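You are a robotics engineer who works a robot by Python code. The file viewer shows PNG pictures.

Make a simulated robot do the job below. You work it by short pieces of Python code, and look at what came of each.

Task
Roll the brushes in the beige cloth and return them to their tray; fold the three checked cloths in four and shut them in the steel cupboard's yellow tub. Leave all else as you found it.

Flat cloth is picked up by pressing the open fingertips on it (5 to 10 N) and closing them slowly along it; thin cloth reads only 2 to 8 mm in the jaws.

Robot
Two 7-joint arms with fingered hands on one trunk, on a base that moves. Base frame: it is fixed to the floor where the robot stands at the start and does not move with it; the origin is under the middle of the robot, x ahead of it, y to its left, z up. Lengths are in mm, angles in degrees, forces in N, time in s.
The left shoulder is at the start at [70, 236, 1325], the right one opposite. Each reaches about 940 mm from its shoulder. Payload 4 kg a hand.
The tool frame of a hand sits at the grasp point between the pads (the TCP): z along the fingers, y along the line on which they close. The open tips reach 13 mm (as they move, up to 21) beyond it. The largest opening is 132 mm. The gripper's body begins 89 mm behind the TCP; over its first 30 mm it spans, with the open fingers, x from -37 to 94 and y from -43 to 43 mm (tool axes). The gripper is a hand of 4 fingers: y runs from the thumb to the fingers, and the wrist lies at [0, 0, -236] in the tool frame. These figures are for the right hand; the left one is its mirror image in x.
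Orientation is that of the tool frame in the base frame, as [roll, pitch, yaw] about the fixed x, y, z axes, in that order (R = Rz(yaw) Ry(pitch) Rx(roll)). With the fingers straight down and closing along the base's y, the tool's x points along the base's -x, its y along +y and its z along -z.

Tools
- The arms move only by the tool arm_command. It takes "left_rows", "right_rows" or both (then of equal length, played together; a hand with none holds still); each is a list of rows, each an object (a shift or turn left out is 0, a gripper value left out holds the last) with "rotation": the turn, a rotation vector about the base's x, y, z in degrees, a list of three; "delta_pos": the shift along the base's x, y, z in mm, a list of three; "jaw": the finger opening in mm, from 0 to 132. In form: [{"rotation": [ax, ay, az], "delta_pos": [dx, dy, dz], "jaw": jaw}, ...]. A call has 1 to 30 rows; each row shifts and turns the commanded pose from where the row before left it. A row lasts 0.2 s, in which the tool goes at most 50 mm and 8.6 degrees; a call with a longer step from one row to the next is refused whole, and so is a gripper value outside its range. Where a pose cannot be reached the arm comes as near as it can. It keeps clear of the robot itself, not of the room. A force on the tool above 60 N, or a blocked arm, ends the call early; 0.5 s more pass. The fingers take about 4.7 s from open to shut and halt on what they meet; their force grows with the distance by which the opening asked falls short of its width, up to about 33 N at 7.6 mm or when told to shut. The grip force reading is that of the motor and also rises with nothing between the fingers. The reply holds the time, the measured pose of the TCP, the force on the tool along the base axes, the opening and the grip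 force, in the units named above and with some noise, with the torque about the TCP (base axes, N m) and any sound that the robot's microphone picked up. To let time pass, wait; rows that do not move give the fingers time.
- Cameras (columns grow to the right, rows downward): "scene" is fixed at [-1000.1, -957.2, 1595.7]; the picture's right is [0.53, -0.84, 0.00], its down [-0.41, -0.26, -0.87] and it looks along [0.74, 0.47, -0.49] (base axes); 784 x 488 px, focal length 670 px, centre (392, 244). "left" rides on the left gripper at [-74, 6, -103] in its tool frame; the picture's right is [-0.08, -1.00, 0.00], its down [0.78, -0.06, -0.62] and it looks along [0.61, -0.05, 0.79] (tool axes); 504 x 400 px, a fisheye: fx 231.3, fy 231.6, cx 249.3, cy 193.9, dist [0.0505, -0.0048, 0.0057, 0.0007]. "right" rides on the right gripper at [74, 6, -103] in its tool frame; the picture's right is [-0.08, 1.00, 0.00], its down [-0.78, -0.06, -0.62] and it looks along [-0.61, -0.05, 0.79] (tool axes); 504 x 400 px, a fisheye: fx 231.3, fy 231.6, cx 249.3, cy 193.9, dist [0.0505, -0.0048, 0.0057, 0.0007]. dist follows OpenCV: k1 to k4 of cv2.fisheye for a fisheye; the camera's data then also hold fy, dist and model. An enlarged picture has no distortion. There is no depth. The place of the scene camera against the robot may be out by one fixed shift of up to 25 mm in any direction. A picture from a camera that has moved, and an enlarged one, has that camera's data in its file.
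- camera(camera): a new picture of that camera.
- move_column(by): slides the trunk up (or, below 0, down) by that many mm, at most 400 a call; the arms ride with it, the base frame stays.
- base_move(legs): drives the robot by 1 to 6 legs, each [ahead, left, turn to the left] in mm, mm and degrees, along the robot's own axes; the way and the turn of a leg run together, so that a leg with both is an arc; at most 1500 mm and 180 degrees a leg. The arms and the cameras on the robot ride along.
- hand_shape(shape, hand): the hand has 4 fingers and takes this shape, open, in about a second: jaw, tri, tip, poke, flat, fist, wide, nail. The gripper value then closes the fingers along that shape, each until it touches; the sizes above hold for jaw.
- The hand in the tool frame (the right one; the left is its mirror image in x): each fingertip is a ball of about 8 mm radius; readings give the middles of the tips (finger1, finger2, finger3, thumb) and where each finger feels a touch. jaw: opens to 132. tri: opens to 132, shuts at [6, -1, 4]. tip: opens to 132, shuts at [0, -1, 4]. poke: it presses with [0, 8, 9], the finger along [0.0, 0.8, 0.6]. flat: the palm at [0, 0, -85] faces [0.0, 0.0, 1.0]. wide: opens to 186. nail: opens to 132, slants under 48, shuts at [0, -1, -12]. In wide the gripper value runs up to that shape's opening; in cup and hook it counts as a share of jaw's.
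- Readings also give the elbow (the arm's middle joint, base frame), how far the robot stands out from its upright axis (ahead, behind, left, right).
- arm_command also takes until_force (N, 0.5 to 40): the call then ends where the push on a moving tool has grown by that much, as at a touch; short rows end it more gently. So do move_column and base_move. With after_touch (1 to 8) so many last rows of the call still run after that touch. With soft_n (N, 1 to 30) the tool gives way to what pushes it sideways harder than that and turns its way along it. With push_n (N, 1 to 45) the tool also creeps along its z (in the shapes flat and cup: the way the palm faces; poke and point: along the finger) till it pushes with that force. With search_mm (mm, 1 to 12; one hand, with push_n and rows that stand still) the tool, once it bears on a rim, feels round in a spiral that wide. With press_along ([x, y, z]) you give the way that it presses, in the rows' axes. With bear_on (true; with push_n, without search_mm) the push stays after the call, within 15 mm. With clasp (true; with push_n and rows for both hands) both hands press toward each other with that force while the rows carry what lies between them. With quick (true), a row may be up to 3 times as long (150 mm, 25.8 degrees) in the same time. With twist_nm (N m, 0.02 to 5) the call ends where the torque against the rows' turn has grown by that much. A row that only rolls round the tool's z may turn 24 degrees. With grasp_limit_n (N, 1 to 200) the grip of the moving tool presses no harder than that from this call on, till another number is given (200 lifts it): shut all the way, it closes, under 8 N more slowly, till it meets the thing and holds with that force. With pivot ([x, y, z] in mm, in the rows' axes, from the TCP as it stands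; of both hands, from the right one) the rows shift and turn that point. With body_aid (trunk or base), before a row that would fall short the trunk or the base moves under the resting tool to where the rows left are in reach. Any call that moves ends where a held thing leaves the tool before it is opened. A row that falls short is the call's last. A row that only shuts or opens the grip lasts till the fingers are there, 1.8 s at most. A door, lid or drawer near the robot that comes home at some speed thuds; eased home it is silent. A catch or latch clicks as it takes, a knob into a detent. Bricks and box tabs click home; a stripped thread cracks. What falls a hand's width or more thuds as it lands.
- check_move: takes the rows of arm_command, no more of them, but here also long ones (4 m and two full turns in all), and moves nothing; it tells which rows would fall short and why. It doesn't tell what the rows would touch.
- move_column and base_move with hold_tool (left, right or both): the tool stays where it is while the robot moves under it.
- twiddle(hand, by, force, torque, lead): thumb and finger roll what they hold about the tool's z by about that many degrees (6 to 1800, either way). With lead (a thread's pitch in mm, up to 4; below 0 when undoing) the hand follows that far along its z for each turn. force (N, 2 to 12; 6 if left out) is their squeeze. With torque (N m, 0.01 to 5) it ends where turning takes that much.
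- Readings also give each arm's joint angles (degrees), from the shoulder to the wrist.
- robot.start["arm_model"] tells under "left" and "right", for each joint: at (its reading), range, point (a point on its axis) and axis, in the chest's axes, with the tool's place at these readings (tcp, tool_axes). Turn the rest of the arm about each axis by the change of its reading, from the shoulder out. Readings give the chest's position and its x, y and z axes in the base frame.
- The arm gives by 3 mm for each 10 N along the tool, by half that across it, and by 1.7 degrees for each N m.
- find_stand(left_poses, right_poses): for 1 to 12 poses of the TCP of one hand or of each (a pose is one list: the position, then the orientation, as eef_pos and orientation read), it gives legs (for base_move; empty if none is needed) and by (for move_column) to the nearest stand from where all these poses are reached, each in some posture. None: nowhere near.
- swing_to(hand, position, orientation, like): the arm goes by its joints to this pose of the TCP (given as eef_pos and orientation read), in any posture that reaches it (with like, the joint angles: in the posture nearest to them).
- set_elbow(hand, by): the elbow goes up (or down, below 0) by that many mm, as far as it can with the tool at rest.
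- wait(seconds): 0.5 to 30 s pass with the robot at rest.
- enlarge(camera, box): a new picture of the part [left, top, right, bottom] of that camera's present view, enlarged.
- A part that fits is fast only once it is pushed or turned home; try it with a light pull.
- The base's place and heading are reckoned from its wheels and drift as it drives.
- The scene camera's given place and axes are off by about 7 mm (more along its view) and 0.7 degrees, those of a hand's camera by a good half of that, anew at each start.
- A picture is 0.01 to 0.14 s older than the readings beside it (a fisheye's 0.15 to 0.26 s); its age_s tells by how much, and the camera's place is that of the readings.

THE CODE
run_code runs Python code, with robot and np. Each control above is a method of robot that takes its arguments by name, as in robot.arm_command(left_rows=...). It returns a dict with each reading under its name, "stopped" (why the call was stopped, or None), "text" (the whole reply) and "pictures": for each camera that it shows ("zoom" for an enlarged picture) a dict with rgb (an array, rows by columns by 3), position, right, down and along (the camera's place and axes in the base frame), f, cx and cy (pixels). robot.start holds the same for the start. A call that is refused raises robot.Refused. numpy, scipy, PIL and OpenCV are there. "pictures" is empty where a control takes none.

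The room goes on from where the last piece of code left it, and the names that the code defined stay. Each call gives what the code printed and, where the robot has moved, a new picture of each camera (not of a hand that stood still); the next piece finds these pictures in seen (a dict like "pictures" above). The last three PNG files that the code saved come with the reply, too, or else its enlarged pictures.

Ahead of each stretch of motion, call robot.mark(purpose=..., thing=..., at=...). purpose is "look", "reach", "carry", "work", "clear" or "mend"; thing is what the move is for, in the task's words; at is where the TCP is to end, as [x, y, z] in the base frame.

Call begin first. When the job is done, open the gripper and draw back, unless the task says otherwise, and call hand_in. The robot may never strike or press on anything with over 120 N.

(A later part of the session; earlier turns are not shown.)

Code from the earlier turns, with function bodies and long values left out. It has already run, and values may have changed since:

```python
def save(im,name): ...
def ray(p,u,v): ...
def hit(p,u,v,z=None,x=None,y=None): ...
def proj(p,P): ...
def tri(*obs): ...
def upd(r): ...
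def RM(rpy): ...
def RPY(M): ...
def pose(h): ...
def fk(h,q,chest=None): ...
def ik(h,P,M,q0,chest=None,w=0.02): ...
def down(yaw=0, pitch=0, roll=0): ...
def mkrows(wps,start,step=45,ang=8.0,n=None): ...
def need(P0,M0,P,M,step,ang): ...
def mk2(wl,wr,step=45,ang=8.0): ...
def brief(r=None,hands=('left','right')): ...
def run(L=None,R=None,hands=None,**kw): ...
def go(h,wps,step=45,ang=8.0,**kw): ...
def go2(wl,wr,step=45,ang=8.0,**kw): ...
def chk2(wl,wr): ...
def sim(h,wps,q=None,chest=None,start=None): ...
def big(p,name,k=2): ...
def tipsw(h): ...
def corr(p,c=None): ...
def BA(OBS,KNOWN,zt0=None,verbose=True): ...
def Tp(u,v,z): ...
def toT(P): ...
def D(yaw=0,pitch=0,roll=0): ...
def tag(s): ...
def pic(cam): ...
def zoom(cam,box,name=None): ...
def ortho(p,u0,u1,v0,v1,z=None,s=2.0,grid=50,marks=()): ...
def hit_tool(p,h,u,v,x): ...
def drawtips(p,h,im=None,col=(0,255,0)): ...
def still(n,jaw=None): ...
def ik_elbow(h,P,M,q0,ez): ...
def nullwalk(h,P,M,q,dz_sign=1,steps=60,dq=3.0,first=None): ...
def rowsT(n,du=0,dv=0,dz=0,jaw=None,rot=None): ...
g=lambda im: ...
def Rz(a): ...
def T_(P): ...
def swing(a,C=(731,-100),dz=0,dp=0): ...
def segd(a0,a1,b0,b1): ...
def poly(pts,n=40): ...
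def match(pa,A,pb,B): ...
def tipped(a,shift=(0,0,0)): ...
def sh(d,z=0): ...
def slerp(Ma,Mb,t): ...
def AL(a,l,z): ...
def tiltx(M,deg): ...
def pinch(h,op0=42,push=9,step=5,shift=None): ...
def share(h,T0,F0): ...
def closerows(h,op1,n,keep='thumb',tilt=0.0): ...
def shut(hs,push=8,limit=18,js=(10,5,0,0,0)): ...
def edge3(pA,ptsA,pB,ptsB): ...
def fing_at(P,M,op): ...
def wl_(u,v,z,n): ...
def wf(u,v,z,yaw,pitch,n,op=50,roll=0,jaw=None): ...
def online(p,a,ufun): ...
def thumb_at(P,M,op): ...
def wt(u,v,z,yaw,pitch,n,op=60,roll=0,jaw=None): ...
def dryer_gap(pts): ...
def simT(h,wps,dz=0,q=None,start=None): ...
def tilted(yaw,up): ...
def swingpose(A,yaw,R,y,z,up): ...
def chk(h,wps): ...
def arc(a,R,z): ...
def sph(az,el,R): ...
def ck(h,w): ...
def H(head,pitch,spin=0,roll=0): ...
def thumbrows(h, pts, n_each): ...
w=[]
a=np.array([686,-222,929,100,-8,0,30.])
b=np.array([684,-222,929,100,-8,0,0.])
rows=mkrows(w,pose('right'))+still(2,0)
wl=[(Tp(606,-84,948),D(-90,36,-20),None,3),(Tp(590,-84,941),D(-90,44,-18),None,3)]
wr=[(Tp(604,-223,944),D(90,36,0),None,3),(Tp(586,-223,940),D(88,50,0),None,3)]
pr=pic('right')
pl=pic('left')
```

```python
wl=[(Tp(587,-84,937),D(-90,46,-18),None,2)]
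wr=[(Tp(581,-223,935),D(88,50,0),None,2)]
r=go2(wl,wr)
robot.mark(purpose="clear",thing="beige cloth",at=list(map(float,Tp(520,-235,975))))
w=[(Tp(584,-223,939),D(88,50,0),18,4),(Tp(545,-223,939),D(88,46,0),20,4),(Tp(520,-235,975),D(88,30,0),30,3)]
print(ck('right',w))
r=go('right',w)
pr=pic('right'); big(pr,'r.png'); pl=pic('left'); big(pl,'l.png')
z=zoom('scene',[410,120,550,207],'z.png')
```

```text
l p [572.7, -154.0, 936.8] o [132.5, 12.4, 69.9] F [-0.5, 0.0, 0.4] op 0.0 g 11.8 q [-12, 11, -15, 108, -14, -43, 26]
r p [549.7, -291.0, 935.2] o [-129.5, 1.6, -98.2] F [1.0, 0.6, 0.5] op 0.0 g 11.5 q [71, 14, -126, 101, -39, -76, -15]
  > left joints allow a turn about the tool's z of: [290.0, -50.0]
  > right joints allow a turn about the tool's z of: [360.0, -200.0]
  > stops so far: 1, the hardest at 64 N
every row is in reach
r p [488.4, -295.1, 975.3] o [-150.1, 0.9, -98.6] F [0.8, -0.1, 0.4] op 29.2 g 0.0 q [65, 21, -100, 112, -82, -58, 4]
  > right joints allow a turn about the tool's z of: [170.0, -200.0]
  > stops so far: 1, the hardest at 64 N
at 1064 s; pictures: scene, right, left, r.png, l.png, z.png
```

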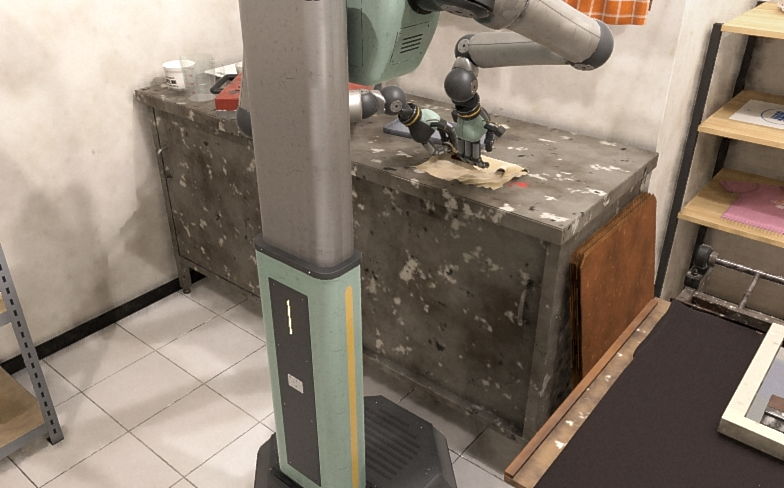

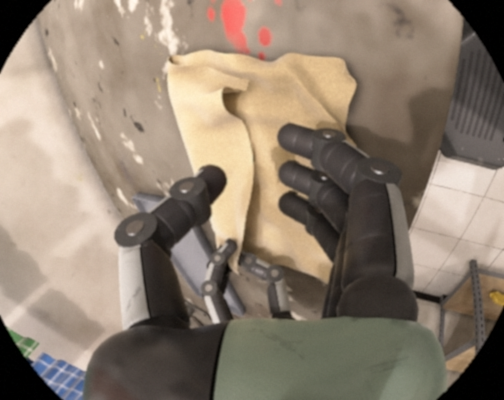

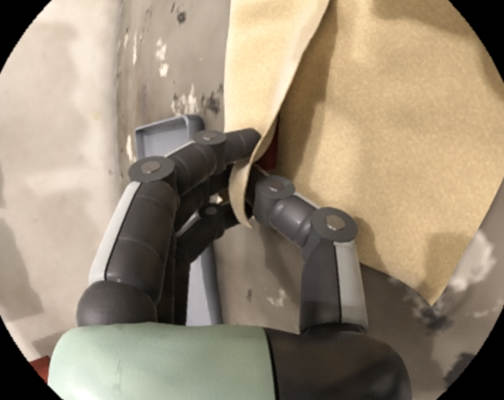

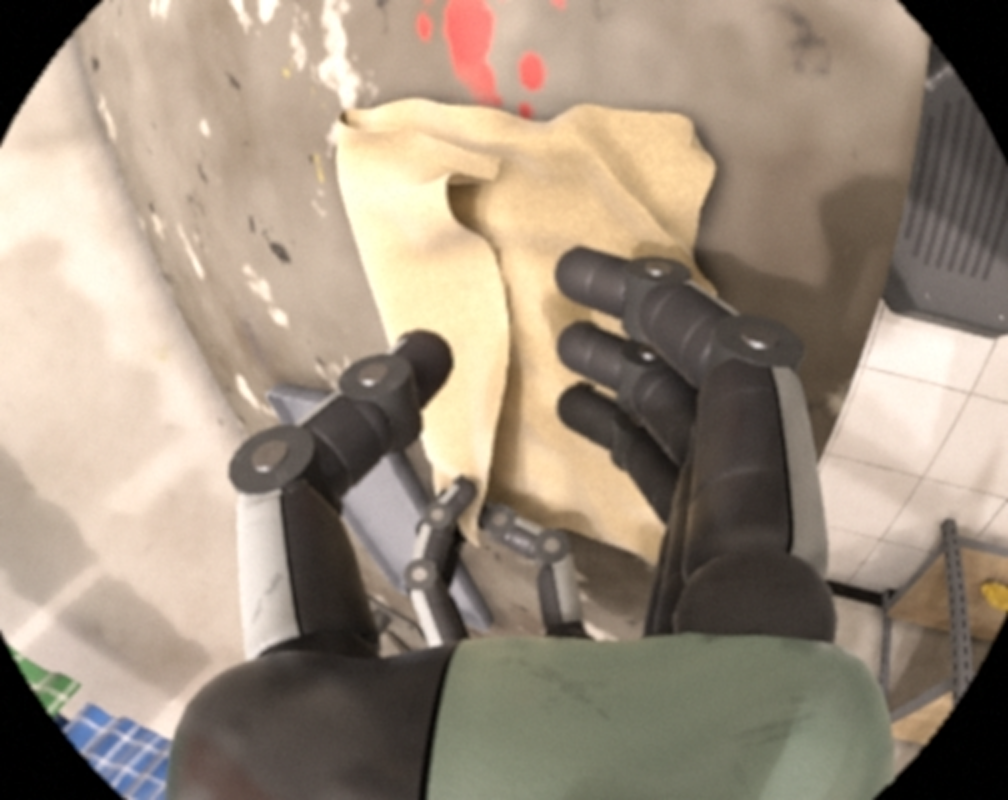

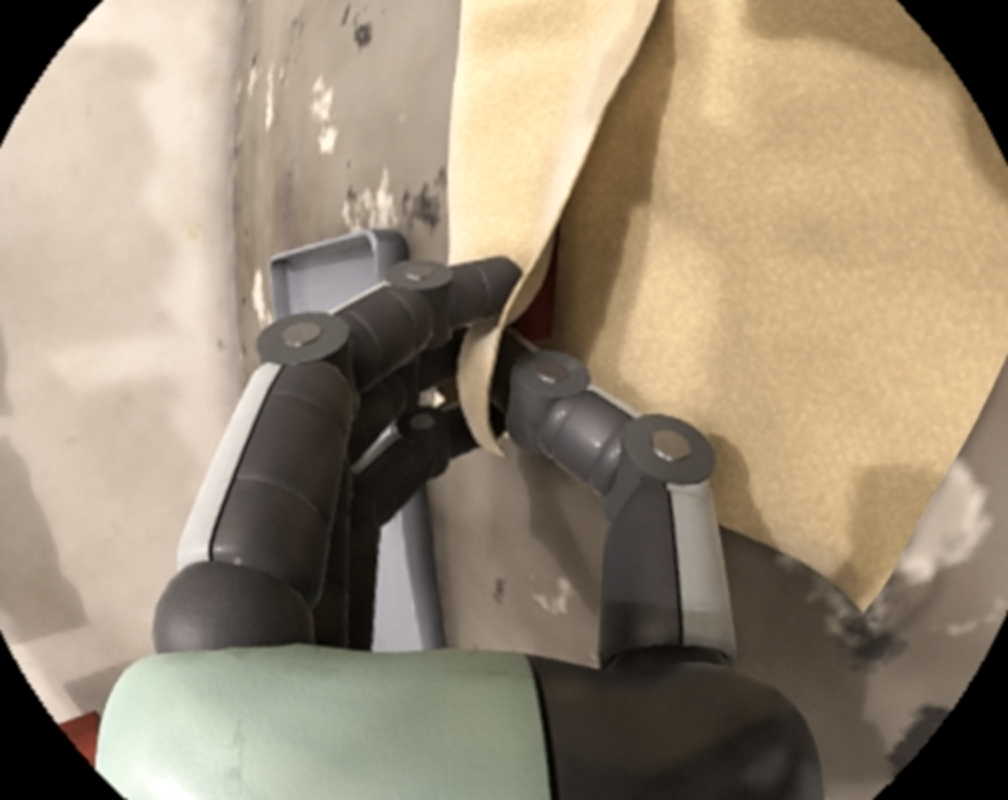

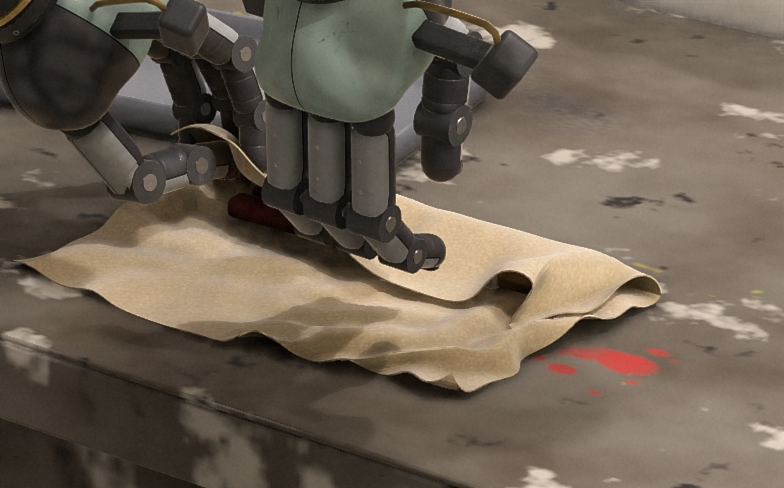

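```python
w=[(Tp(584,-84,935),D(-90,46,-18),None,1),(Tp(585,-84,939),D(-90,46,-18),18,4),(Tp(545,-80,941),D(-90,42,-18),20,4),(Tp(515,-65,975),D(-90,25,-12),30,3)]
print(ck('left',w)); simT('left',w)
r=go('left',w)
pr=pic('right'); pl=pic('left'); big(pl,'l.png')
z=zoom('scene',[410,120,550,207],'z.png')
save(ortho(pr,420,700,-340,0,z=908,s=3,grid=20),'o.png')
```

```text
every row is in reach
[584. -84. 935.] [-12.  11. -16. 108. -13. -43.  26.] 0.0 0.0 elbow [  86.  111. 1107.] [353, 170]
[585. -84. 939.] [-12.  11. -16. 108. -13. -44.  26.] 0.0 0.0 elbow [  87.  111. 1107.] [352, 171]
[545. -80. 941.] [-17.  12. -14. 114. -17. -48.  30.] 0.0 0.0 elbow [  59.  117. 1112.] [372, 184]
[515. -65. 975.] [-14. -10.   1. 121. -38. -81.  31.] 0.1 0.0 elbow [  79.   -2. 1108.] [420, 221]
l p [501.8, -126.4, 975.2] o [154.2, 10.6, 77.9] F [-0.4, 0.8, -0.3] op 29.5 g 0.1 q [-12, -8, 3, 121, -50, -81, 42]
  > left joints allow a turn about the tool's z of: [300.0, -20.0]
  > stops so far: 1, the hardest at 64 N
at 1067 s; pictures: scene, left, l.png, z.png, o.png
```

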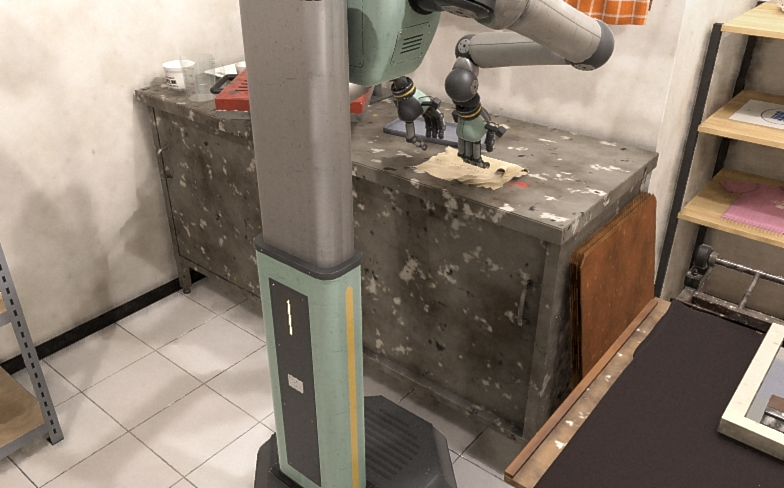

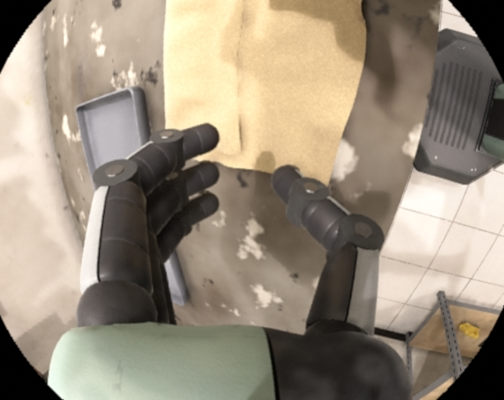

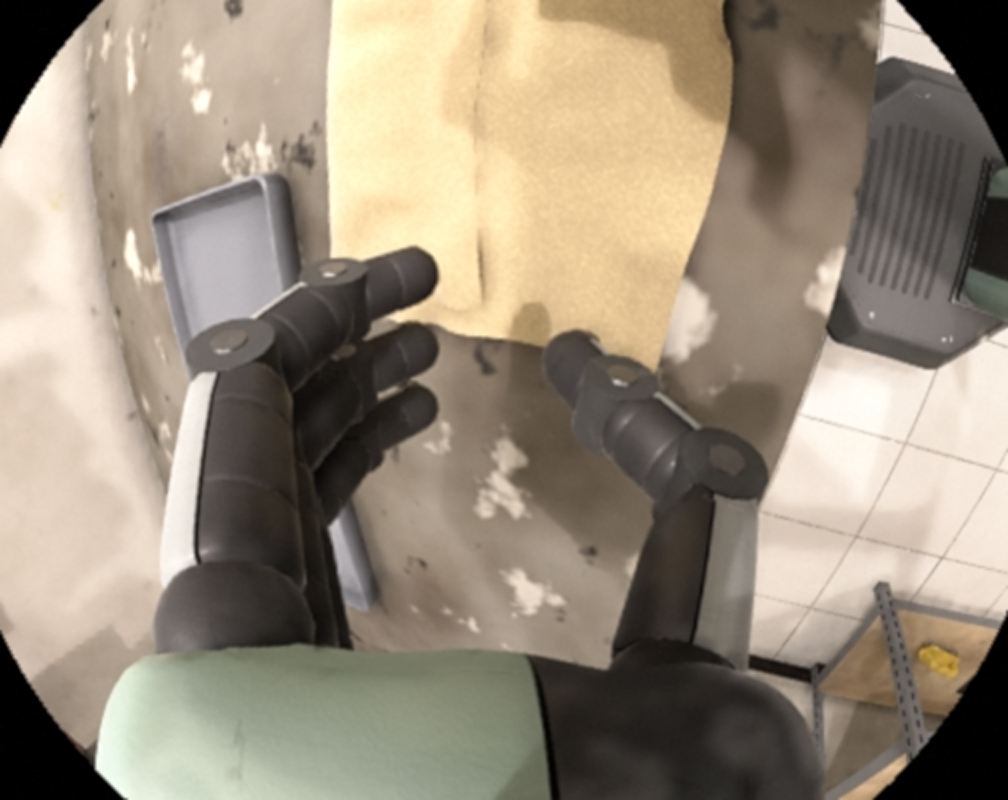

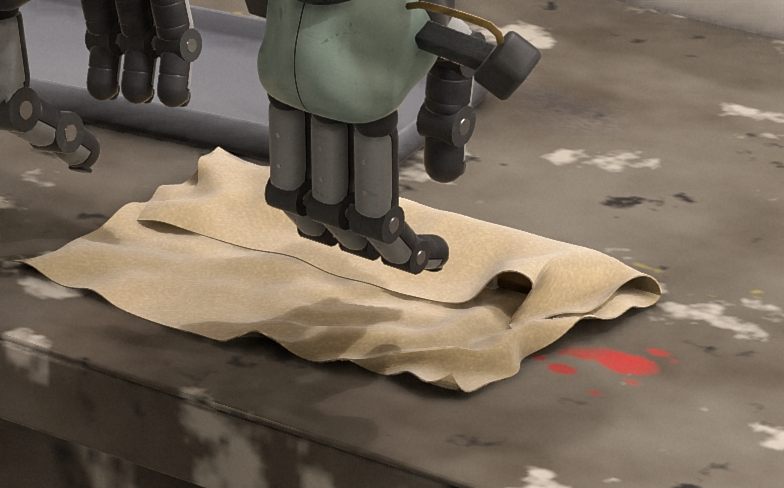

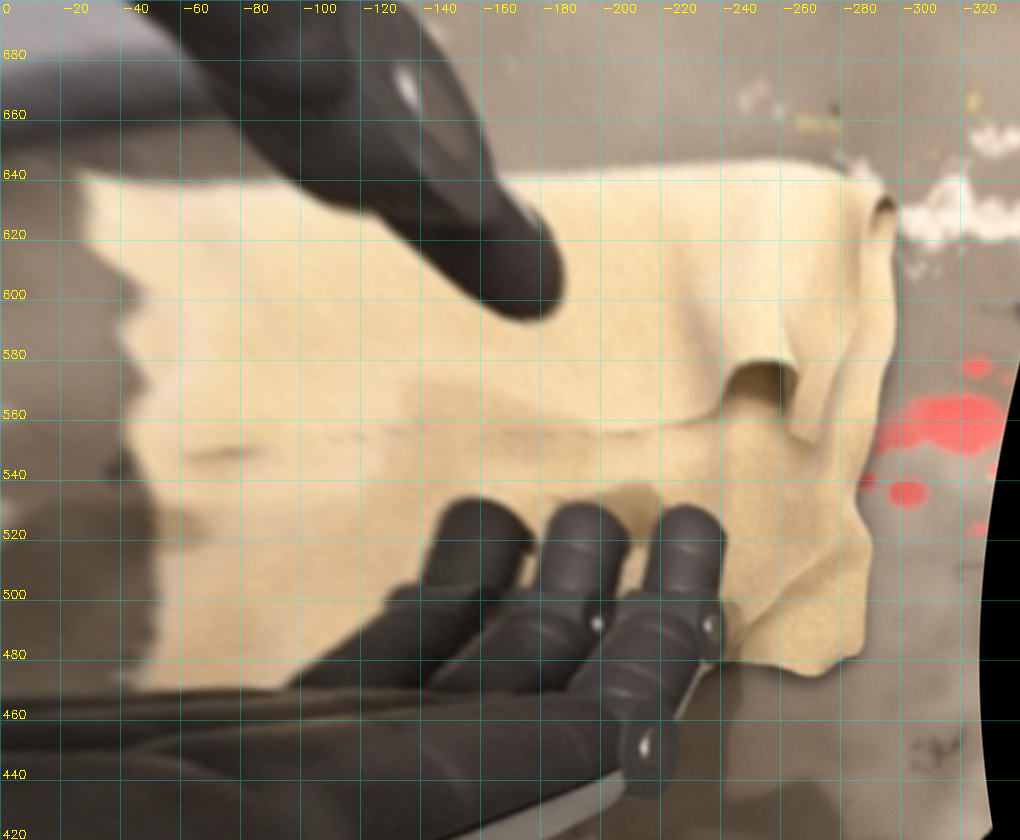

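```python
z=zoom('scene',[410,155,520,200],'z.png')
zr=zoom('right',[270,30,390,150],'zr.png')
zl=zoom('left',[280,0,420,200],'zl.png')
```

```text
at 1067 s; pictures: z.png, zr.png, zl.png
```

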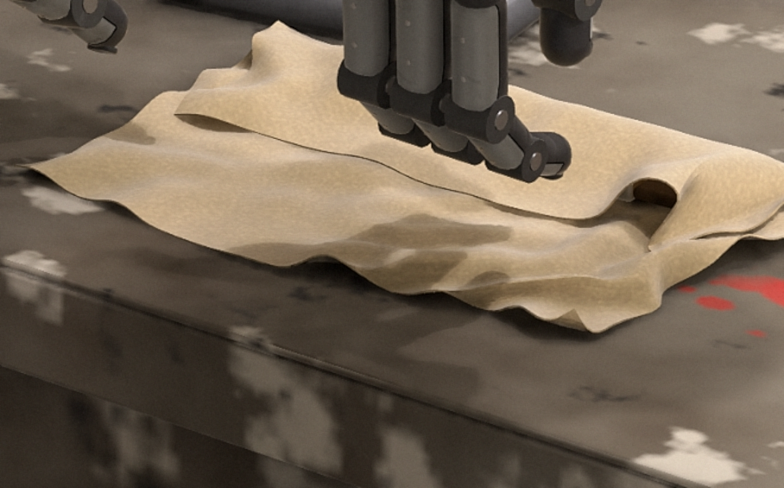

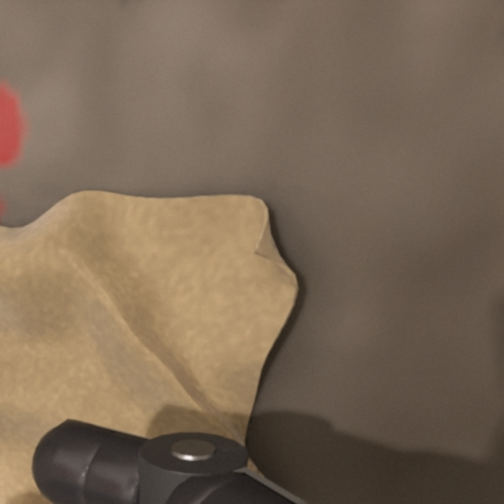

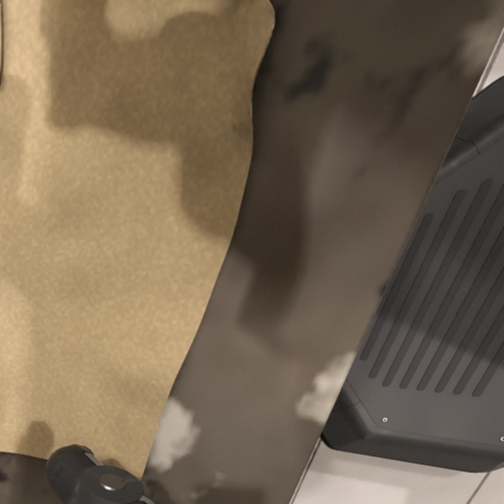

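```python
near=[(597,332),(560,325),(540,319),(520,306),(495,311),(470,305),(440,291),(410,294),(380,288),(345,265),(322,256),(285,267),(240,257),(170,235),(140,220),(118,203),(75,195),(30,167)]
edge3(zr,[(266,203),(272,240),(297,285),(280,335),(260,378),(250,420)],z,near)
print()
edge3(zl,[(272,20),(257,75),(254,150),(235,235),(205,315),(175,385),(155,440)],z,near)
print()
rt=[(597,332),(625,321),(660,307),(664,290),(700,268),(745,237),(783,236)]
edge3(zr,[(250,196),(170,196),(85,191),(50,208),(20,227)],z,rt)
```

```text
(266, 203) [ 482.2 -286.1  907.5] [0.1, 0.1]
(272, 240) [ 480.2 -280.4  908.4] [0.1, 0.1]
(297, 285) [ 473.8 -274.   913.9] [0.2, 0.2]
(280, 335) [ 475.7 -263.8  909.2] [0.0, 0.0]
(260, 378) [ 478.3 -254.3  906.6] [0.0, 0.0]
(250, 420) [ 478.9 -245.   906.7] [0.1, 0.1]

(272, 20) [ 469.1 -194.2  912.1] [0.0, 0.0]
(257, 75) [ 469.2 -184.6  907.8] [0.0, 0.0]
(254, 150) [ 464.2 -167.6  905. ] [0.2, 0.2]
(235, 235) [ 462.5 -144.1  905.5] [0.0, 0.0]
(205, 315) [ 464.8 -118.1  905.9] [0.1, 0.1]
(175, 385) [468.6 -91.  907.2] [0.2, 0.2]
(155, 440) [470.6 -66.6 908.8] [0.4, 0.4]

(250, 196) [ 487.9 -291.4  905. ] [4.8, 4.8]
(170, 196) [ 502.7 -287.8  898.2] [0.6, 0.6]
(85, 191) [ 521.6 -289.1  896.4] [0.0, 0.0]
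(50, 208) [ 531.4 -285.8  892.8] [0.1, 0.1]
(20, 227) [ 541.2 -281.8  888.9] [0.0, 0.0]
at 1067 s; pictures: none, as the robot has not moved
```

```python
robot.mark(purpose="reach",thing="beige cloth",at=list(map(float,Tp(505,-271,925))))
w=[wf(455,-270,935,90,12,4,op=34,roll=8,jaw=34),wf(459,-273,911.8,90,8,3,op=34,roll=10),wf(471,-273,911.5,90,8,2,op=34,roll=10),wf(479,-273,913,90,30,5,op=34,roll=10),wf(492,-272,913,90,30,3,op=34,roll=10)]
print(ck('right',w)); simT('right',w)
```

```text
every row is in reach
[ 479.  -270.7  945. ] [ 63.  37. -97. 114. -63. -38. -22.] 0.0 0.0 elbow [ 398. -596. 1312.] [760, 465]
[ 483.6 -273.8  920. ] [ 61.  37. -97. 108. -58. -32. -30.] 0.0 0.0 elbow [ 392. -600. 1304.] [761, 468]
[ 495.6 -273.8  919.7] [ 62.  37. -97. 106. -58. -31. -31.] 0.0 0.0 elbow [ 394. -597. 1306.] [760, 467]
[ 498.7 -273.8  929.8] [  59.   42. -109.  118.  -26.  -57.  -51.] 0.1 0.0 elbow [ 368. -626. 1300.] [769, 474]
[ 511.7 -272.8  929.8] [  60.   42. -107.  116.  -27.  -56.  -50.] 0.0 0.0 elbow [ 372. -623. 1301.] [768, 470]
at 1067 s; pictures: scene
```

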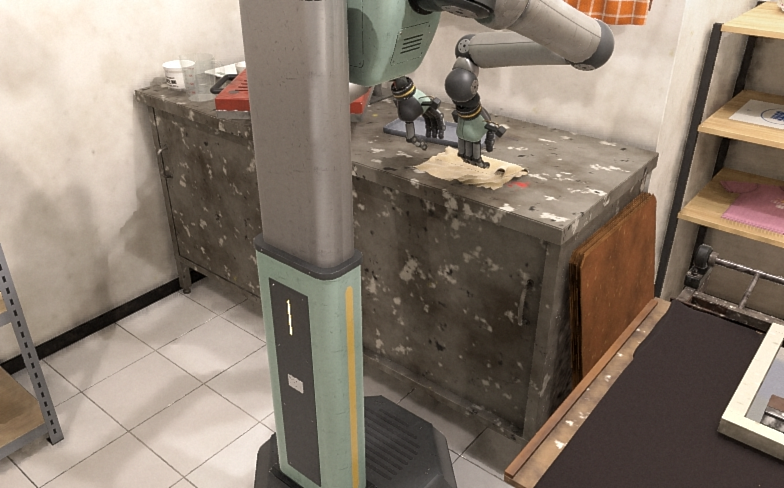

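```python
for mid,fin in [(0,-90),(180,270)]:
    w=[(Tp(490,-270,975),D(mid,15,0),34,4),wt(455,-273,935,fin,8,4,op=34),wt(471,-273,911.5,fin,6,2,op=34),wt(492,-272,913,fin,30,3,op=34),
       (Tp(520,-262,990),D(fin,30,10),0,3),(Tp(640,-262,945),D(fin,-5,10),0,3)]
    print(mid,ck('right',w)[:300]); simT('right',w)
print(robot.start['arm_model']['right'] if False else [ (j['range']) for j in robot.start['arm_model']['right']['joints']] if 'joints' in robot.start['arm_model']['right'] else robot.start['arm_model']['right'])
```

```text
Traceback (most recent call last):
  File "code358", line 4, in <module>
    print(mid,ck('right',w)[:300]); simT('right',w)
              ~~^^^^^^^^^^^
  File "code277", line 3, in ck
    rows=mkrows(w,pose(h),45,8); r=robot.check_move(**{h+'_rows':rows}); t=r['text'].split('\n')[0]; return t[:260]
                                   ~~~~~~~~~~~~~~~~^^^^^^^^^^^^^^^^^^^^
Refused: the rows must be a list of 1 to 30 entries
at 1067 s; pictures: none, as the robot has not moved
```

```python
def ckl(h,w):
    rows=mkrows(w if False else [(x[0],x[1],x[2]) for x in w],pose(h),120,30); r=robot.check_move(**{h+'_rows':rows}); return r['text'].split('\n')[0][:400]
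for mid,fin in [(0,-90),(180,270)]:
    w=[(Tp(490,-270,975),D(mid,15,0),34,4),wt(455,-273,935,fin,8,4,op=34),wt(471,-273,911.5,fin,6,2,op=34),wt(492,-272,913,fin,30,3,op=34),
       (Tp(520,-262,990),D(fin,30,10),0,3),(Tp(640,-262,945),D(fin,-5,10),0,3)]
    print(mid,ckl('right',w)); simT('right',w)
am=robot.start['arm_model']['right']; print(type(am), am.keys() if isinstance(am,dict) else '')
print([j['range'] for j in am['joints']] if isinstance(am,dict) and 'joints' in am else am)
```

```text
0 every row is in reach
[ 490. -270.  975.] [ 68.  28. -97. 114. -80. -40.  85.] 0.0 0.0 elbow [ 431. -550. 1326.] [737, 443]
[ 480.7 -273.   942.8] [ 60.  29. -90. 107. -81. -37. 166.] 0.0 0.0 elbow [ 411. -553. 1288.] [732, 435]
[ 496.9 -273.   918.4] [ 59.  28. -90. 100. -77. -35. 158.] 0.0 0.0 elbow [ 410. -547. 1282.] [726, 427]
[ 512.8 -272.   929.9] [ 57.  31. -99. 111. -61. -64. 157.] 0.1 0.0 elbow [ 396. -567. 1276.] [739, 431]
[ 520. -262.  990.] [ 63.  40. -98. 122. -51. -56. 148.] 0.0 0.0 elbow [ 387. -615. 1316.] [767, 473]
[ 640. -262.  945.] [ 71.  17. -93.  59. -71.  -0. 132.] 0.1 0.0 elbow [ 456. -485. 1338.] [690, 494]
180 right hand would fall short: row 9, 11, 12, 13 (row 9: joint 3, 7 at its end (1 is at the shoulder); short by 18.0 mm and 1.0 degrees; another posture of the arm reaches the last pose; with body_aid the robot looks for a place from which the rows are in reach)
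[ 490. -270.  975.] [  79.   25. -111.  115.  -70.  -35.  -91.] 0.0 0.0 elbow [ 453. -535. 1375.] [741, 443]
[ 480.7 -273.   942.8] [ 100.    5. -145.  112.  -38.  -16. -170.] 4.0 1.1 elbow [ 480. -423. 1486.] [714, 430]
[ 496.9 -273.   918.4] [  97.    3. -145.  106.  -38.  -13. -170.] 12.3 3.3 elbow [ 482. -411. 1467.] [695, 412]
[ 512.8 -272.   929.9] [  91.    4. -145.  113.  -45.  -47. -165.] 0.0 0.0 elbow [ 482. -416. 1432.] [678, 431]
[ 520. -262.  990.] [ 102.    8. -145.  123.  -35.  -46. -170.] 9.4 2.8 elbow [ 478. -443. 1495.] [731, 460]
[ 640. -262.  945.] [ 101.    3. -145.   85.  -30.   15. -170.] 54.6 14.8 elbow [ 480. -412. 1487.] [707, 436]
<class 'dict'> dict_keys(['at', 'range', 'point', 'axis', 'slides', 'tcp', 'tool_axes'])
{'at': [-7.56, 34.26, -21.67, 97.39, -64.38, -58.56, 0.26], 'range': [[-66.0, 170.0], [-23.0, 147.0], [-147.0, 147.0], [2.0, 144.0], [-84.0, 84.0], [-115.0, 115.0], [-172.0, 172.0]], 'point': [[68.0, -161.0, 0.5], [68.0, -234.2, 0.6], [56.8, -293.0, -84.7], [58.8, -420.5, -294.2], [311.4, -331.7, -382.3], [311.3, -264.7, -423.1], [311.6, -264.6, -478.1]], 'axis': [[0.0, -1.0, 0.001], [-0.9915, 0.0001, 0.13], [-0.1075, -0.5637, -0.819], [0.4341, -0.7677, 0.4714], [0.0085, -0.5197, -0.8543], [1.0, 0.0061, 0.0063], [0.0063, 0.0022, -1.0]], 'slides': [False, False, False, False, False, False, False], 'tcp': [312.8, -264.2, -659.5], 'tool_axes': [[-1.0, -0.0016, -0.0063], [-0.0016, 1.0, 0.0022], [0.0063, 0.0022, -1.0]]}
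at 1067 s; pictures: scene
```

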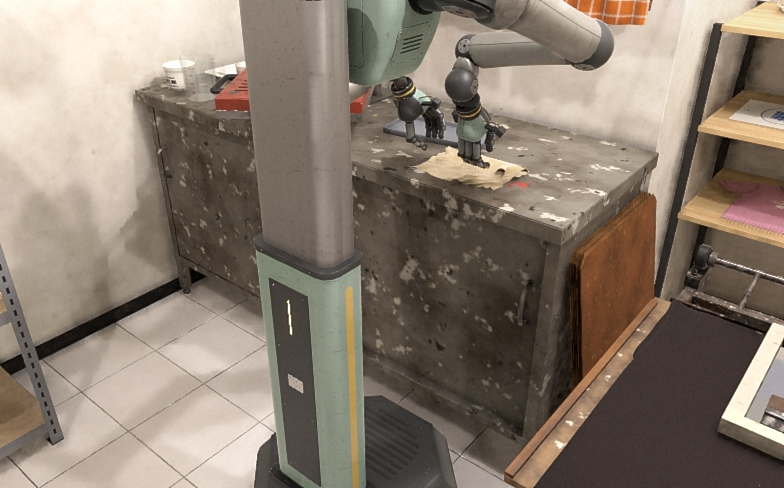

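```python
robot.mark(purpose="reach",thing="beige cloth",at=list(map(float,Tp(510,-271,928))))
wr=[(Tp(495,-272,975),D(0,15,0),34,4),wt(455,-273,935,-84,8,4,op=34)]
wl=[(Tp(490,-45,975),D(-90,22,-15),34,4),(Tp(470,-35,965),D(-90,20,-15),34,4)]
r=go2(wl,wr)
w=[wt(459,-273,911.8,-84,6,3,op=34),wt(471,-273,911.5,-84,6,2,op=34),wt(479,-273,913,-84,30,5,op=34),wt(492,-272,913,-84,30,3,op=34)]
print(ck('right',w))
r=go('right',w[:1])
print([np.round(T_(t),1) for t in tipsw('right')])
pr=pic('right'); big(pr,'r.png')
z=zoom('scene',[440,150,540,212],'z.png')
```

```text
l p [463.5, -92.0, 965.1] o [159.6, 14.4, 78.0] F [-0.2, 0.2, 0.2] op 33.0 g 0.0 q [15, 47, -42, 123, -64, -48, 120]
r p [444.7, -326.0, 943.6] o [172.1, 1.2, 88.8] F [-0.9, 1.8, 0.2] op 33.2 g 0.0 q [72, 26, -105, 109, -72, -31, 166]
  > left joints allow a turn about the tool's z of: [300.0, -60.0]
  > right joints allow a turn about the tool's z of: [10.0, -350.0]
  > stops so far: 1, the hardest at 64 N
every row is in reach
r p [449.1, -326.5, 919.0] o [174.0, 0.4, 89.4] F [-1.5, 1.5, 2.8] op 33.5 g 0.1 q [69, 26, -105, 104, -68, -30, 159]
  > right joints allow a turn about the tool's z of: [20.0, -350.0]
  > stops so far: 1, the hardest at 64 N
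[array([ 507.4, -244.5,  915.7]), array([ 510.2, -266.8,  916.4]), array([ 513.4, -290.7,  917.7]), array([ 458.9, -273. ,  912.3])]
at 1076 s; pictures: scene, right, left, r.png, z.png
```

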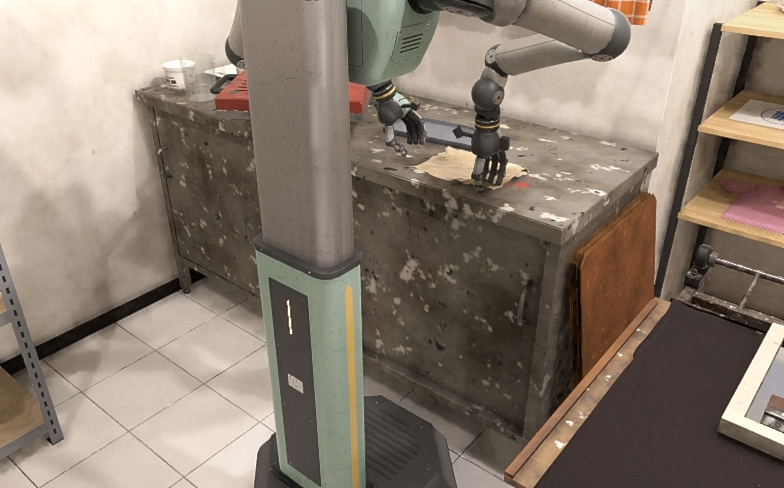

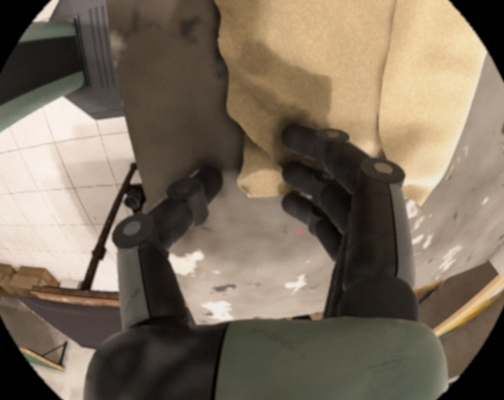

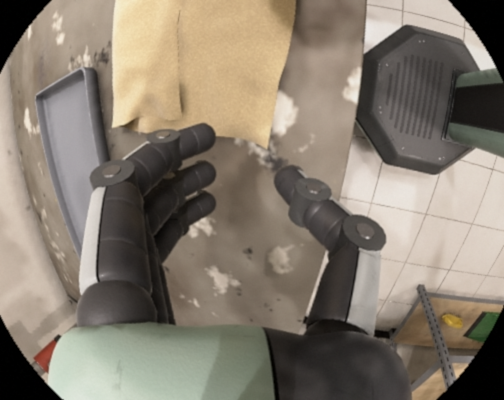

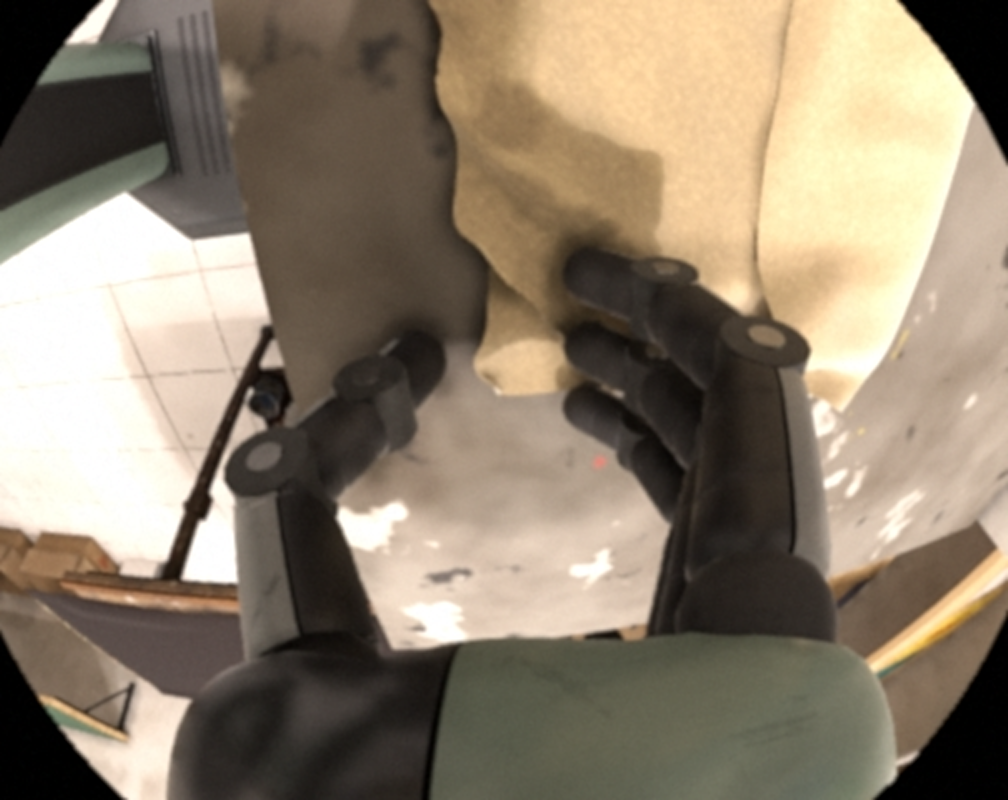

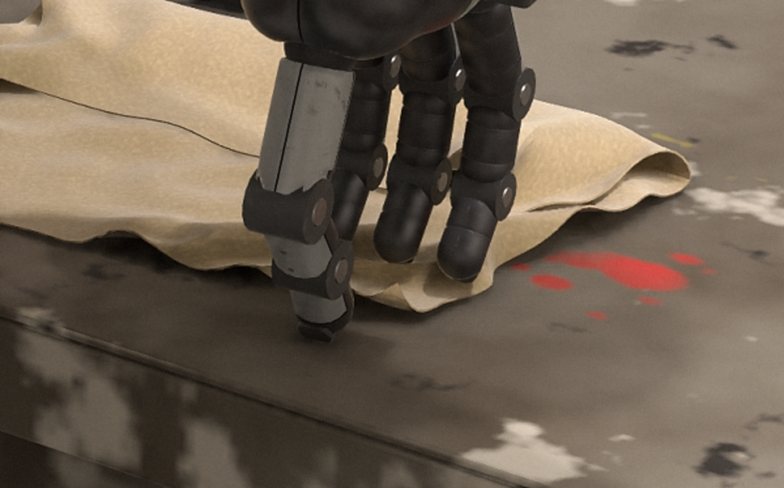

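```python
w=[wt(471,-274,911.8,-84,10,3,op=34),wt(479,-274,913,-84,32,5,op=34),wt(490,-273,913,-84,32,3,op=34)]
r=go('right',w)
print([np.round(T_(t),1) for t in tipsw('right')])
pr=pic('right'); big(pr,'r.png')
z=zoom('scene',[440,150,540,212],'z.png')
```

```text
r p [473.7, -330.6, 929.2] o [148.3, 3.1, 88.0] F [-1.0, 0.9, 1.3] op 33.2 g 0.0 q [57, 31, -101, 112, -59, -67, 151]
  > right joints allow a turn about the tool's z of: [210.0, -360.0]
  > stops so far: 1, the hardest at 64 N
[array([ 531.7, -245.8,  936. ]), array([ 533.7, -268.2,  937.8]), array([ 535.8, -292.1,  940.3]), array([ 490.2, -273.8,  912.6])]
at 1078 s; pictures: scene, right, r.png, z.png
```

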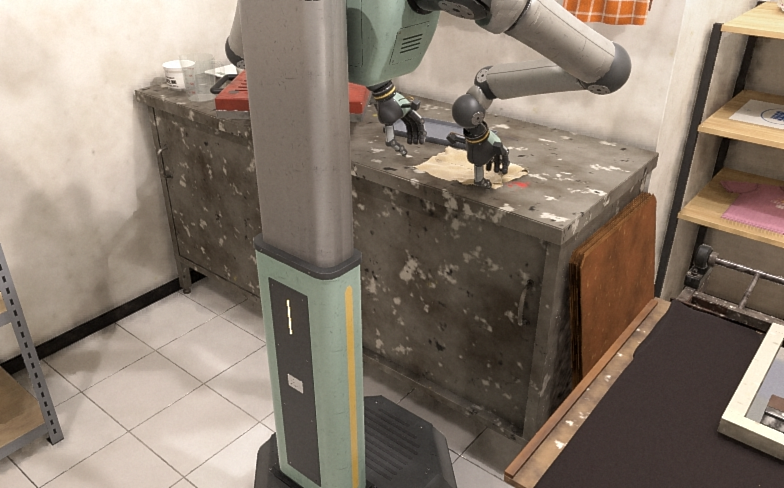

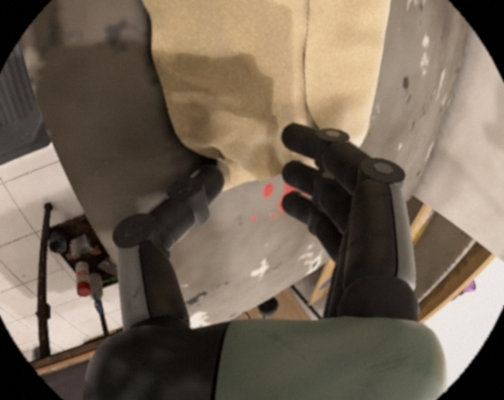

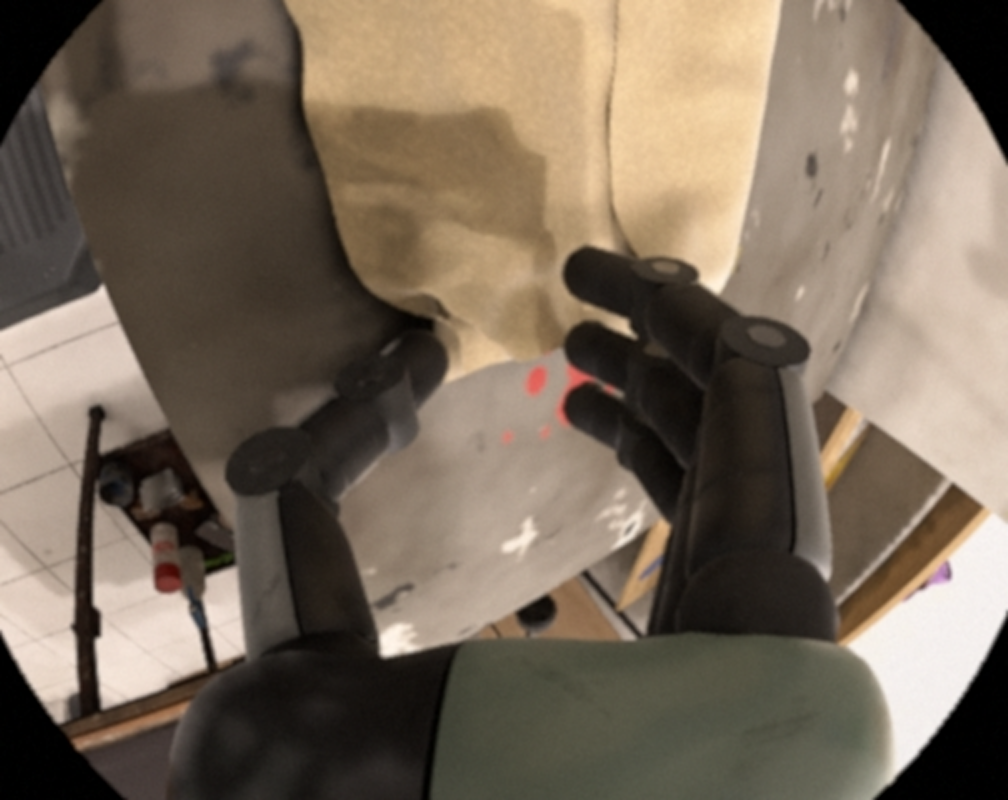

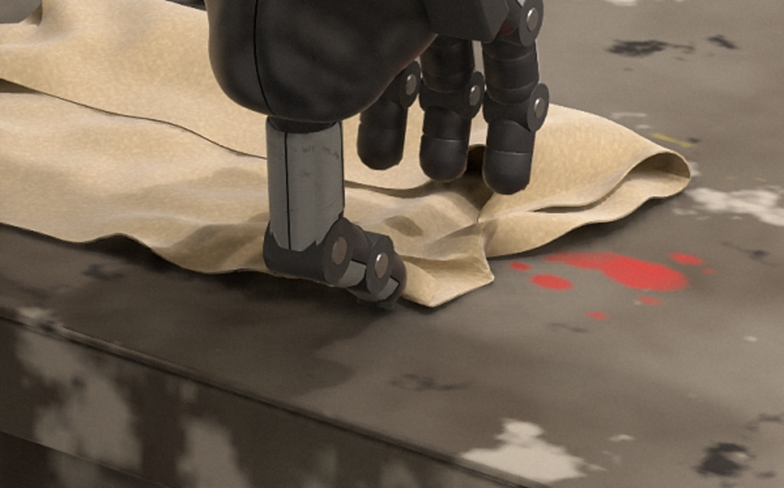

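```python
w=[wt(487,-268,913,-88,0,4,op=34)]
r=go('right',w)
print([np.round(T_(t),1) for t in tipsw('right')])
r=run(R=still(2),push_n=7)
r=run(R=closerows('right',14,6,keep='fingers',tilt=0),push_n=7)
r=shut(['right'],push=7,limit=12)
print(T_(pose('right')[0]),[np.round(T_(t),1) for t in tipsw('right')])
pr=pic('right'); big(pr,'r.png')
z=zoom('scene',[440,150,540,212],'z.png')
```

```text
r p [478.1, -326.4, 917.4] o [179.7, 0.1, 85.2] F [-1.2, 1.5, -0.2] op 33.0 g 0.1 q [63, 24, -92, 92, -77, -26, 154]
  > right joints allow a turn about the tool's z of: [20.0, -350.0]
  > stops so far: 1, the hardest at 64 N
[array([ 537.5, -242.6,  911.8]), array([ 538.7, -265.1,  912.3]), array([ 540.3, -289.2,  913.4]), array([ 487.8, -266.9,  913.9])]
r p [478.9, -326.1, 916.3] o [179.7, 0.0, 85.2] F [-2.2, 0.1, 9.5] op 33.5 g 0.1 q [63, 24, -92, 91, -76, -25, 153]
  > right joints allow a turn about the tool's z of: [20.0, -350.0]
  > stops so far: 1, the hardest at 64 N
r p [488.8, -326.5, 913.6] o [179.5, 0.0, 85.2] F [0.1, 1.3, 7.1] op 14.0 g 6.5 q [63, 24, -92, 89, -76, -25, 151]
  > right joints allow a turn about the tool's z of: [20.0, -350.0]
  > stops so far: 1, the hardest at 64 N
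r p [488.5, -326.5, 914.7] o [179.5, 0.0, 85.2] F [-1.5, 2.1, 7.5] op 7.0 g 12.2 q [63, 24, -92, 89, -76, -25, 152]
  > right joints allow a turn about the tool's z of: [20.0, -350.0]
  > stops so far: 1, the hardest at 64 N
[ 524.2 -265.4  914.7] [array([ 529.6, -242. ,  911.5]), array([ 535.8, -265. ,  911.5]), array([ 530. , -288. ,  911.8]), array([ 516.8, -265.8,  912.7])]
at 1084 s; pictures: scene, right, r.png, z.png
```

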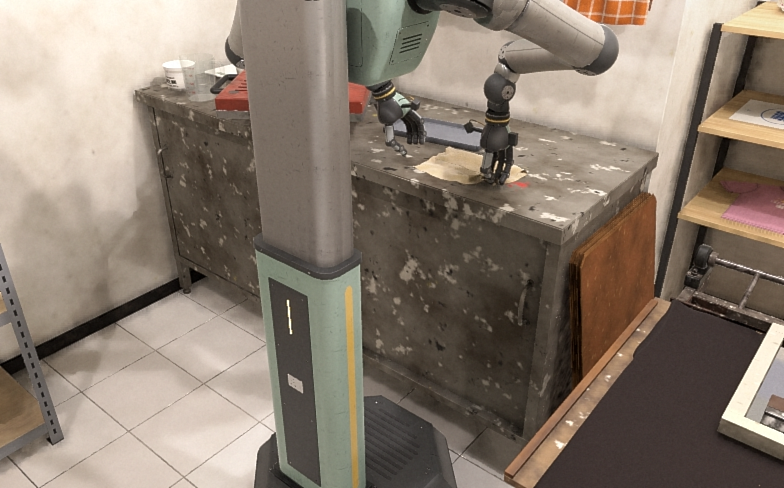

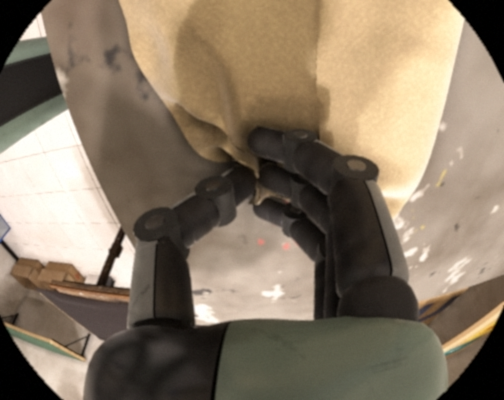

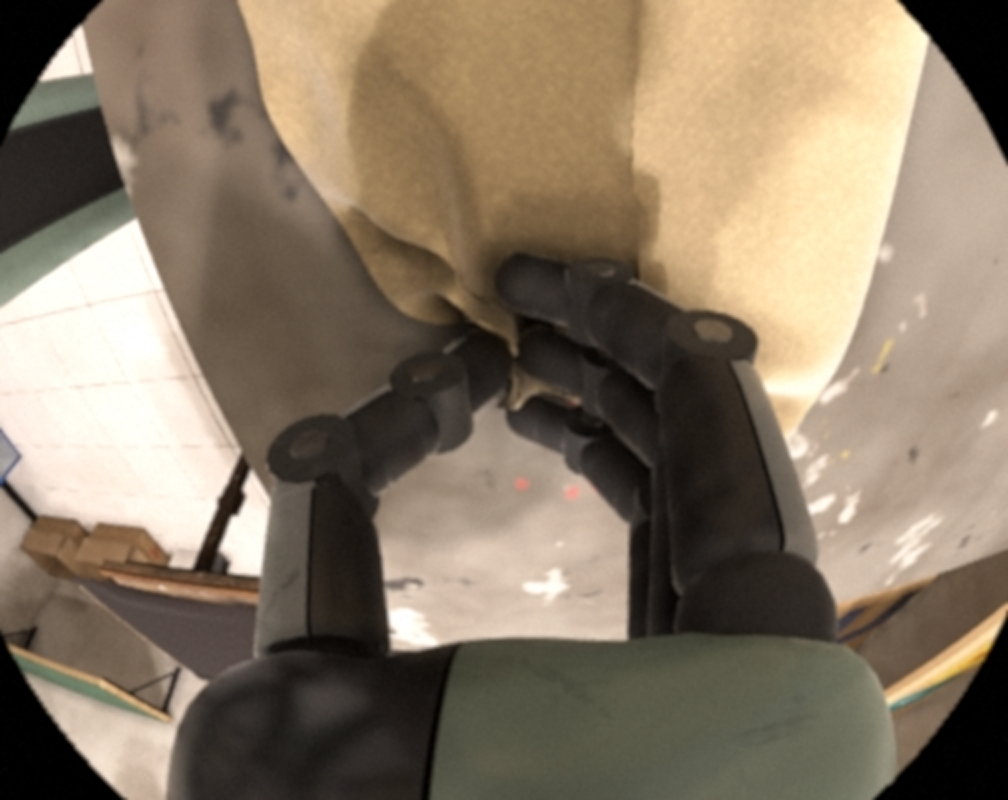

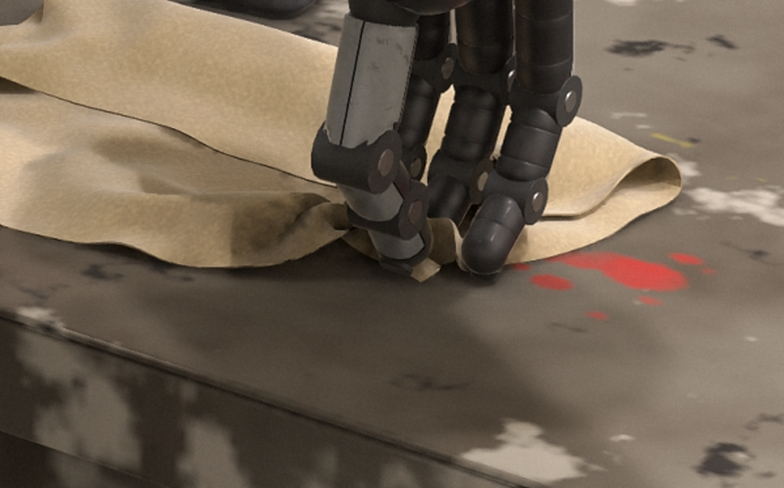

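```python
robot.mark(purpose="work",thing="beige cloth",at=list(map(float,Tp(545,-264,955))))
w=[(Tp(528,-265,930),D(-88,0,3),None,3),(Tp(545,-264,955),D(-88,8,15),None,4)]
print(ck('right',w))
r=go('right',w)
pr=pic('right'); big(pr,'r.png'); pl=pic('left'); big(pl,'l.png')
z=zoom('scene',[410,120,550,207],'z.png')
```

```text
every row is in reach
r p [508.1, -328.7, 951.2] o [171.6, -14.7, 87.2] F [-1.5, 1.5, -0.3] op 5.2 g 11.7 q [60, 38, -86, 102, -61, -24, 140]
  > right joints allow a turn about the tool's z of: [40.0, -330.0]
  > stops so far: 1, the hardest at 64 N
at 1086 s; pictures: scene, right, r.png, l.png, z.png
```

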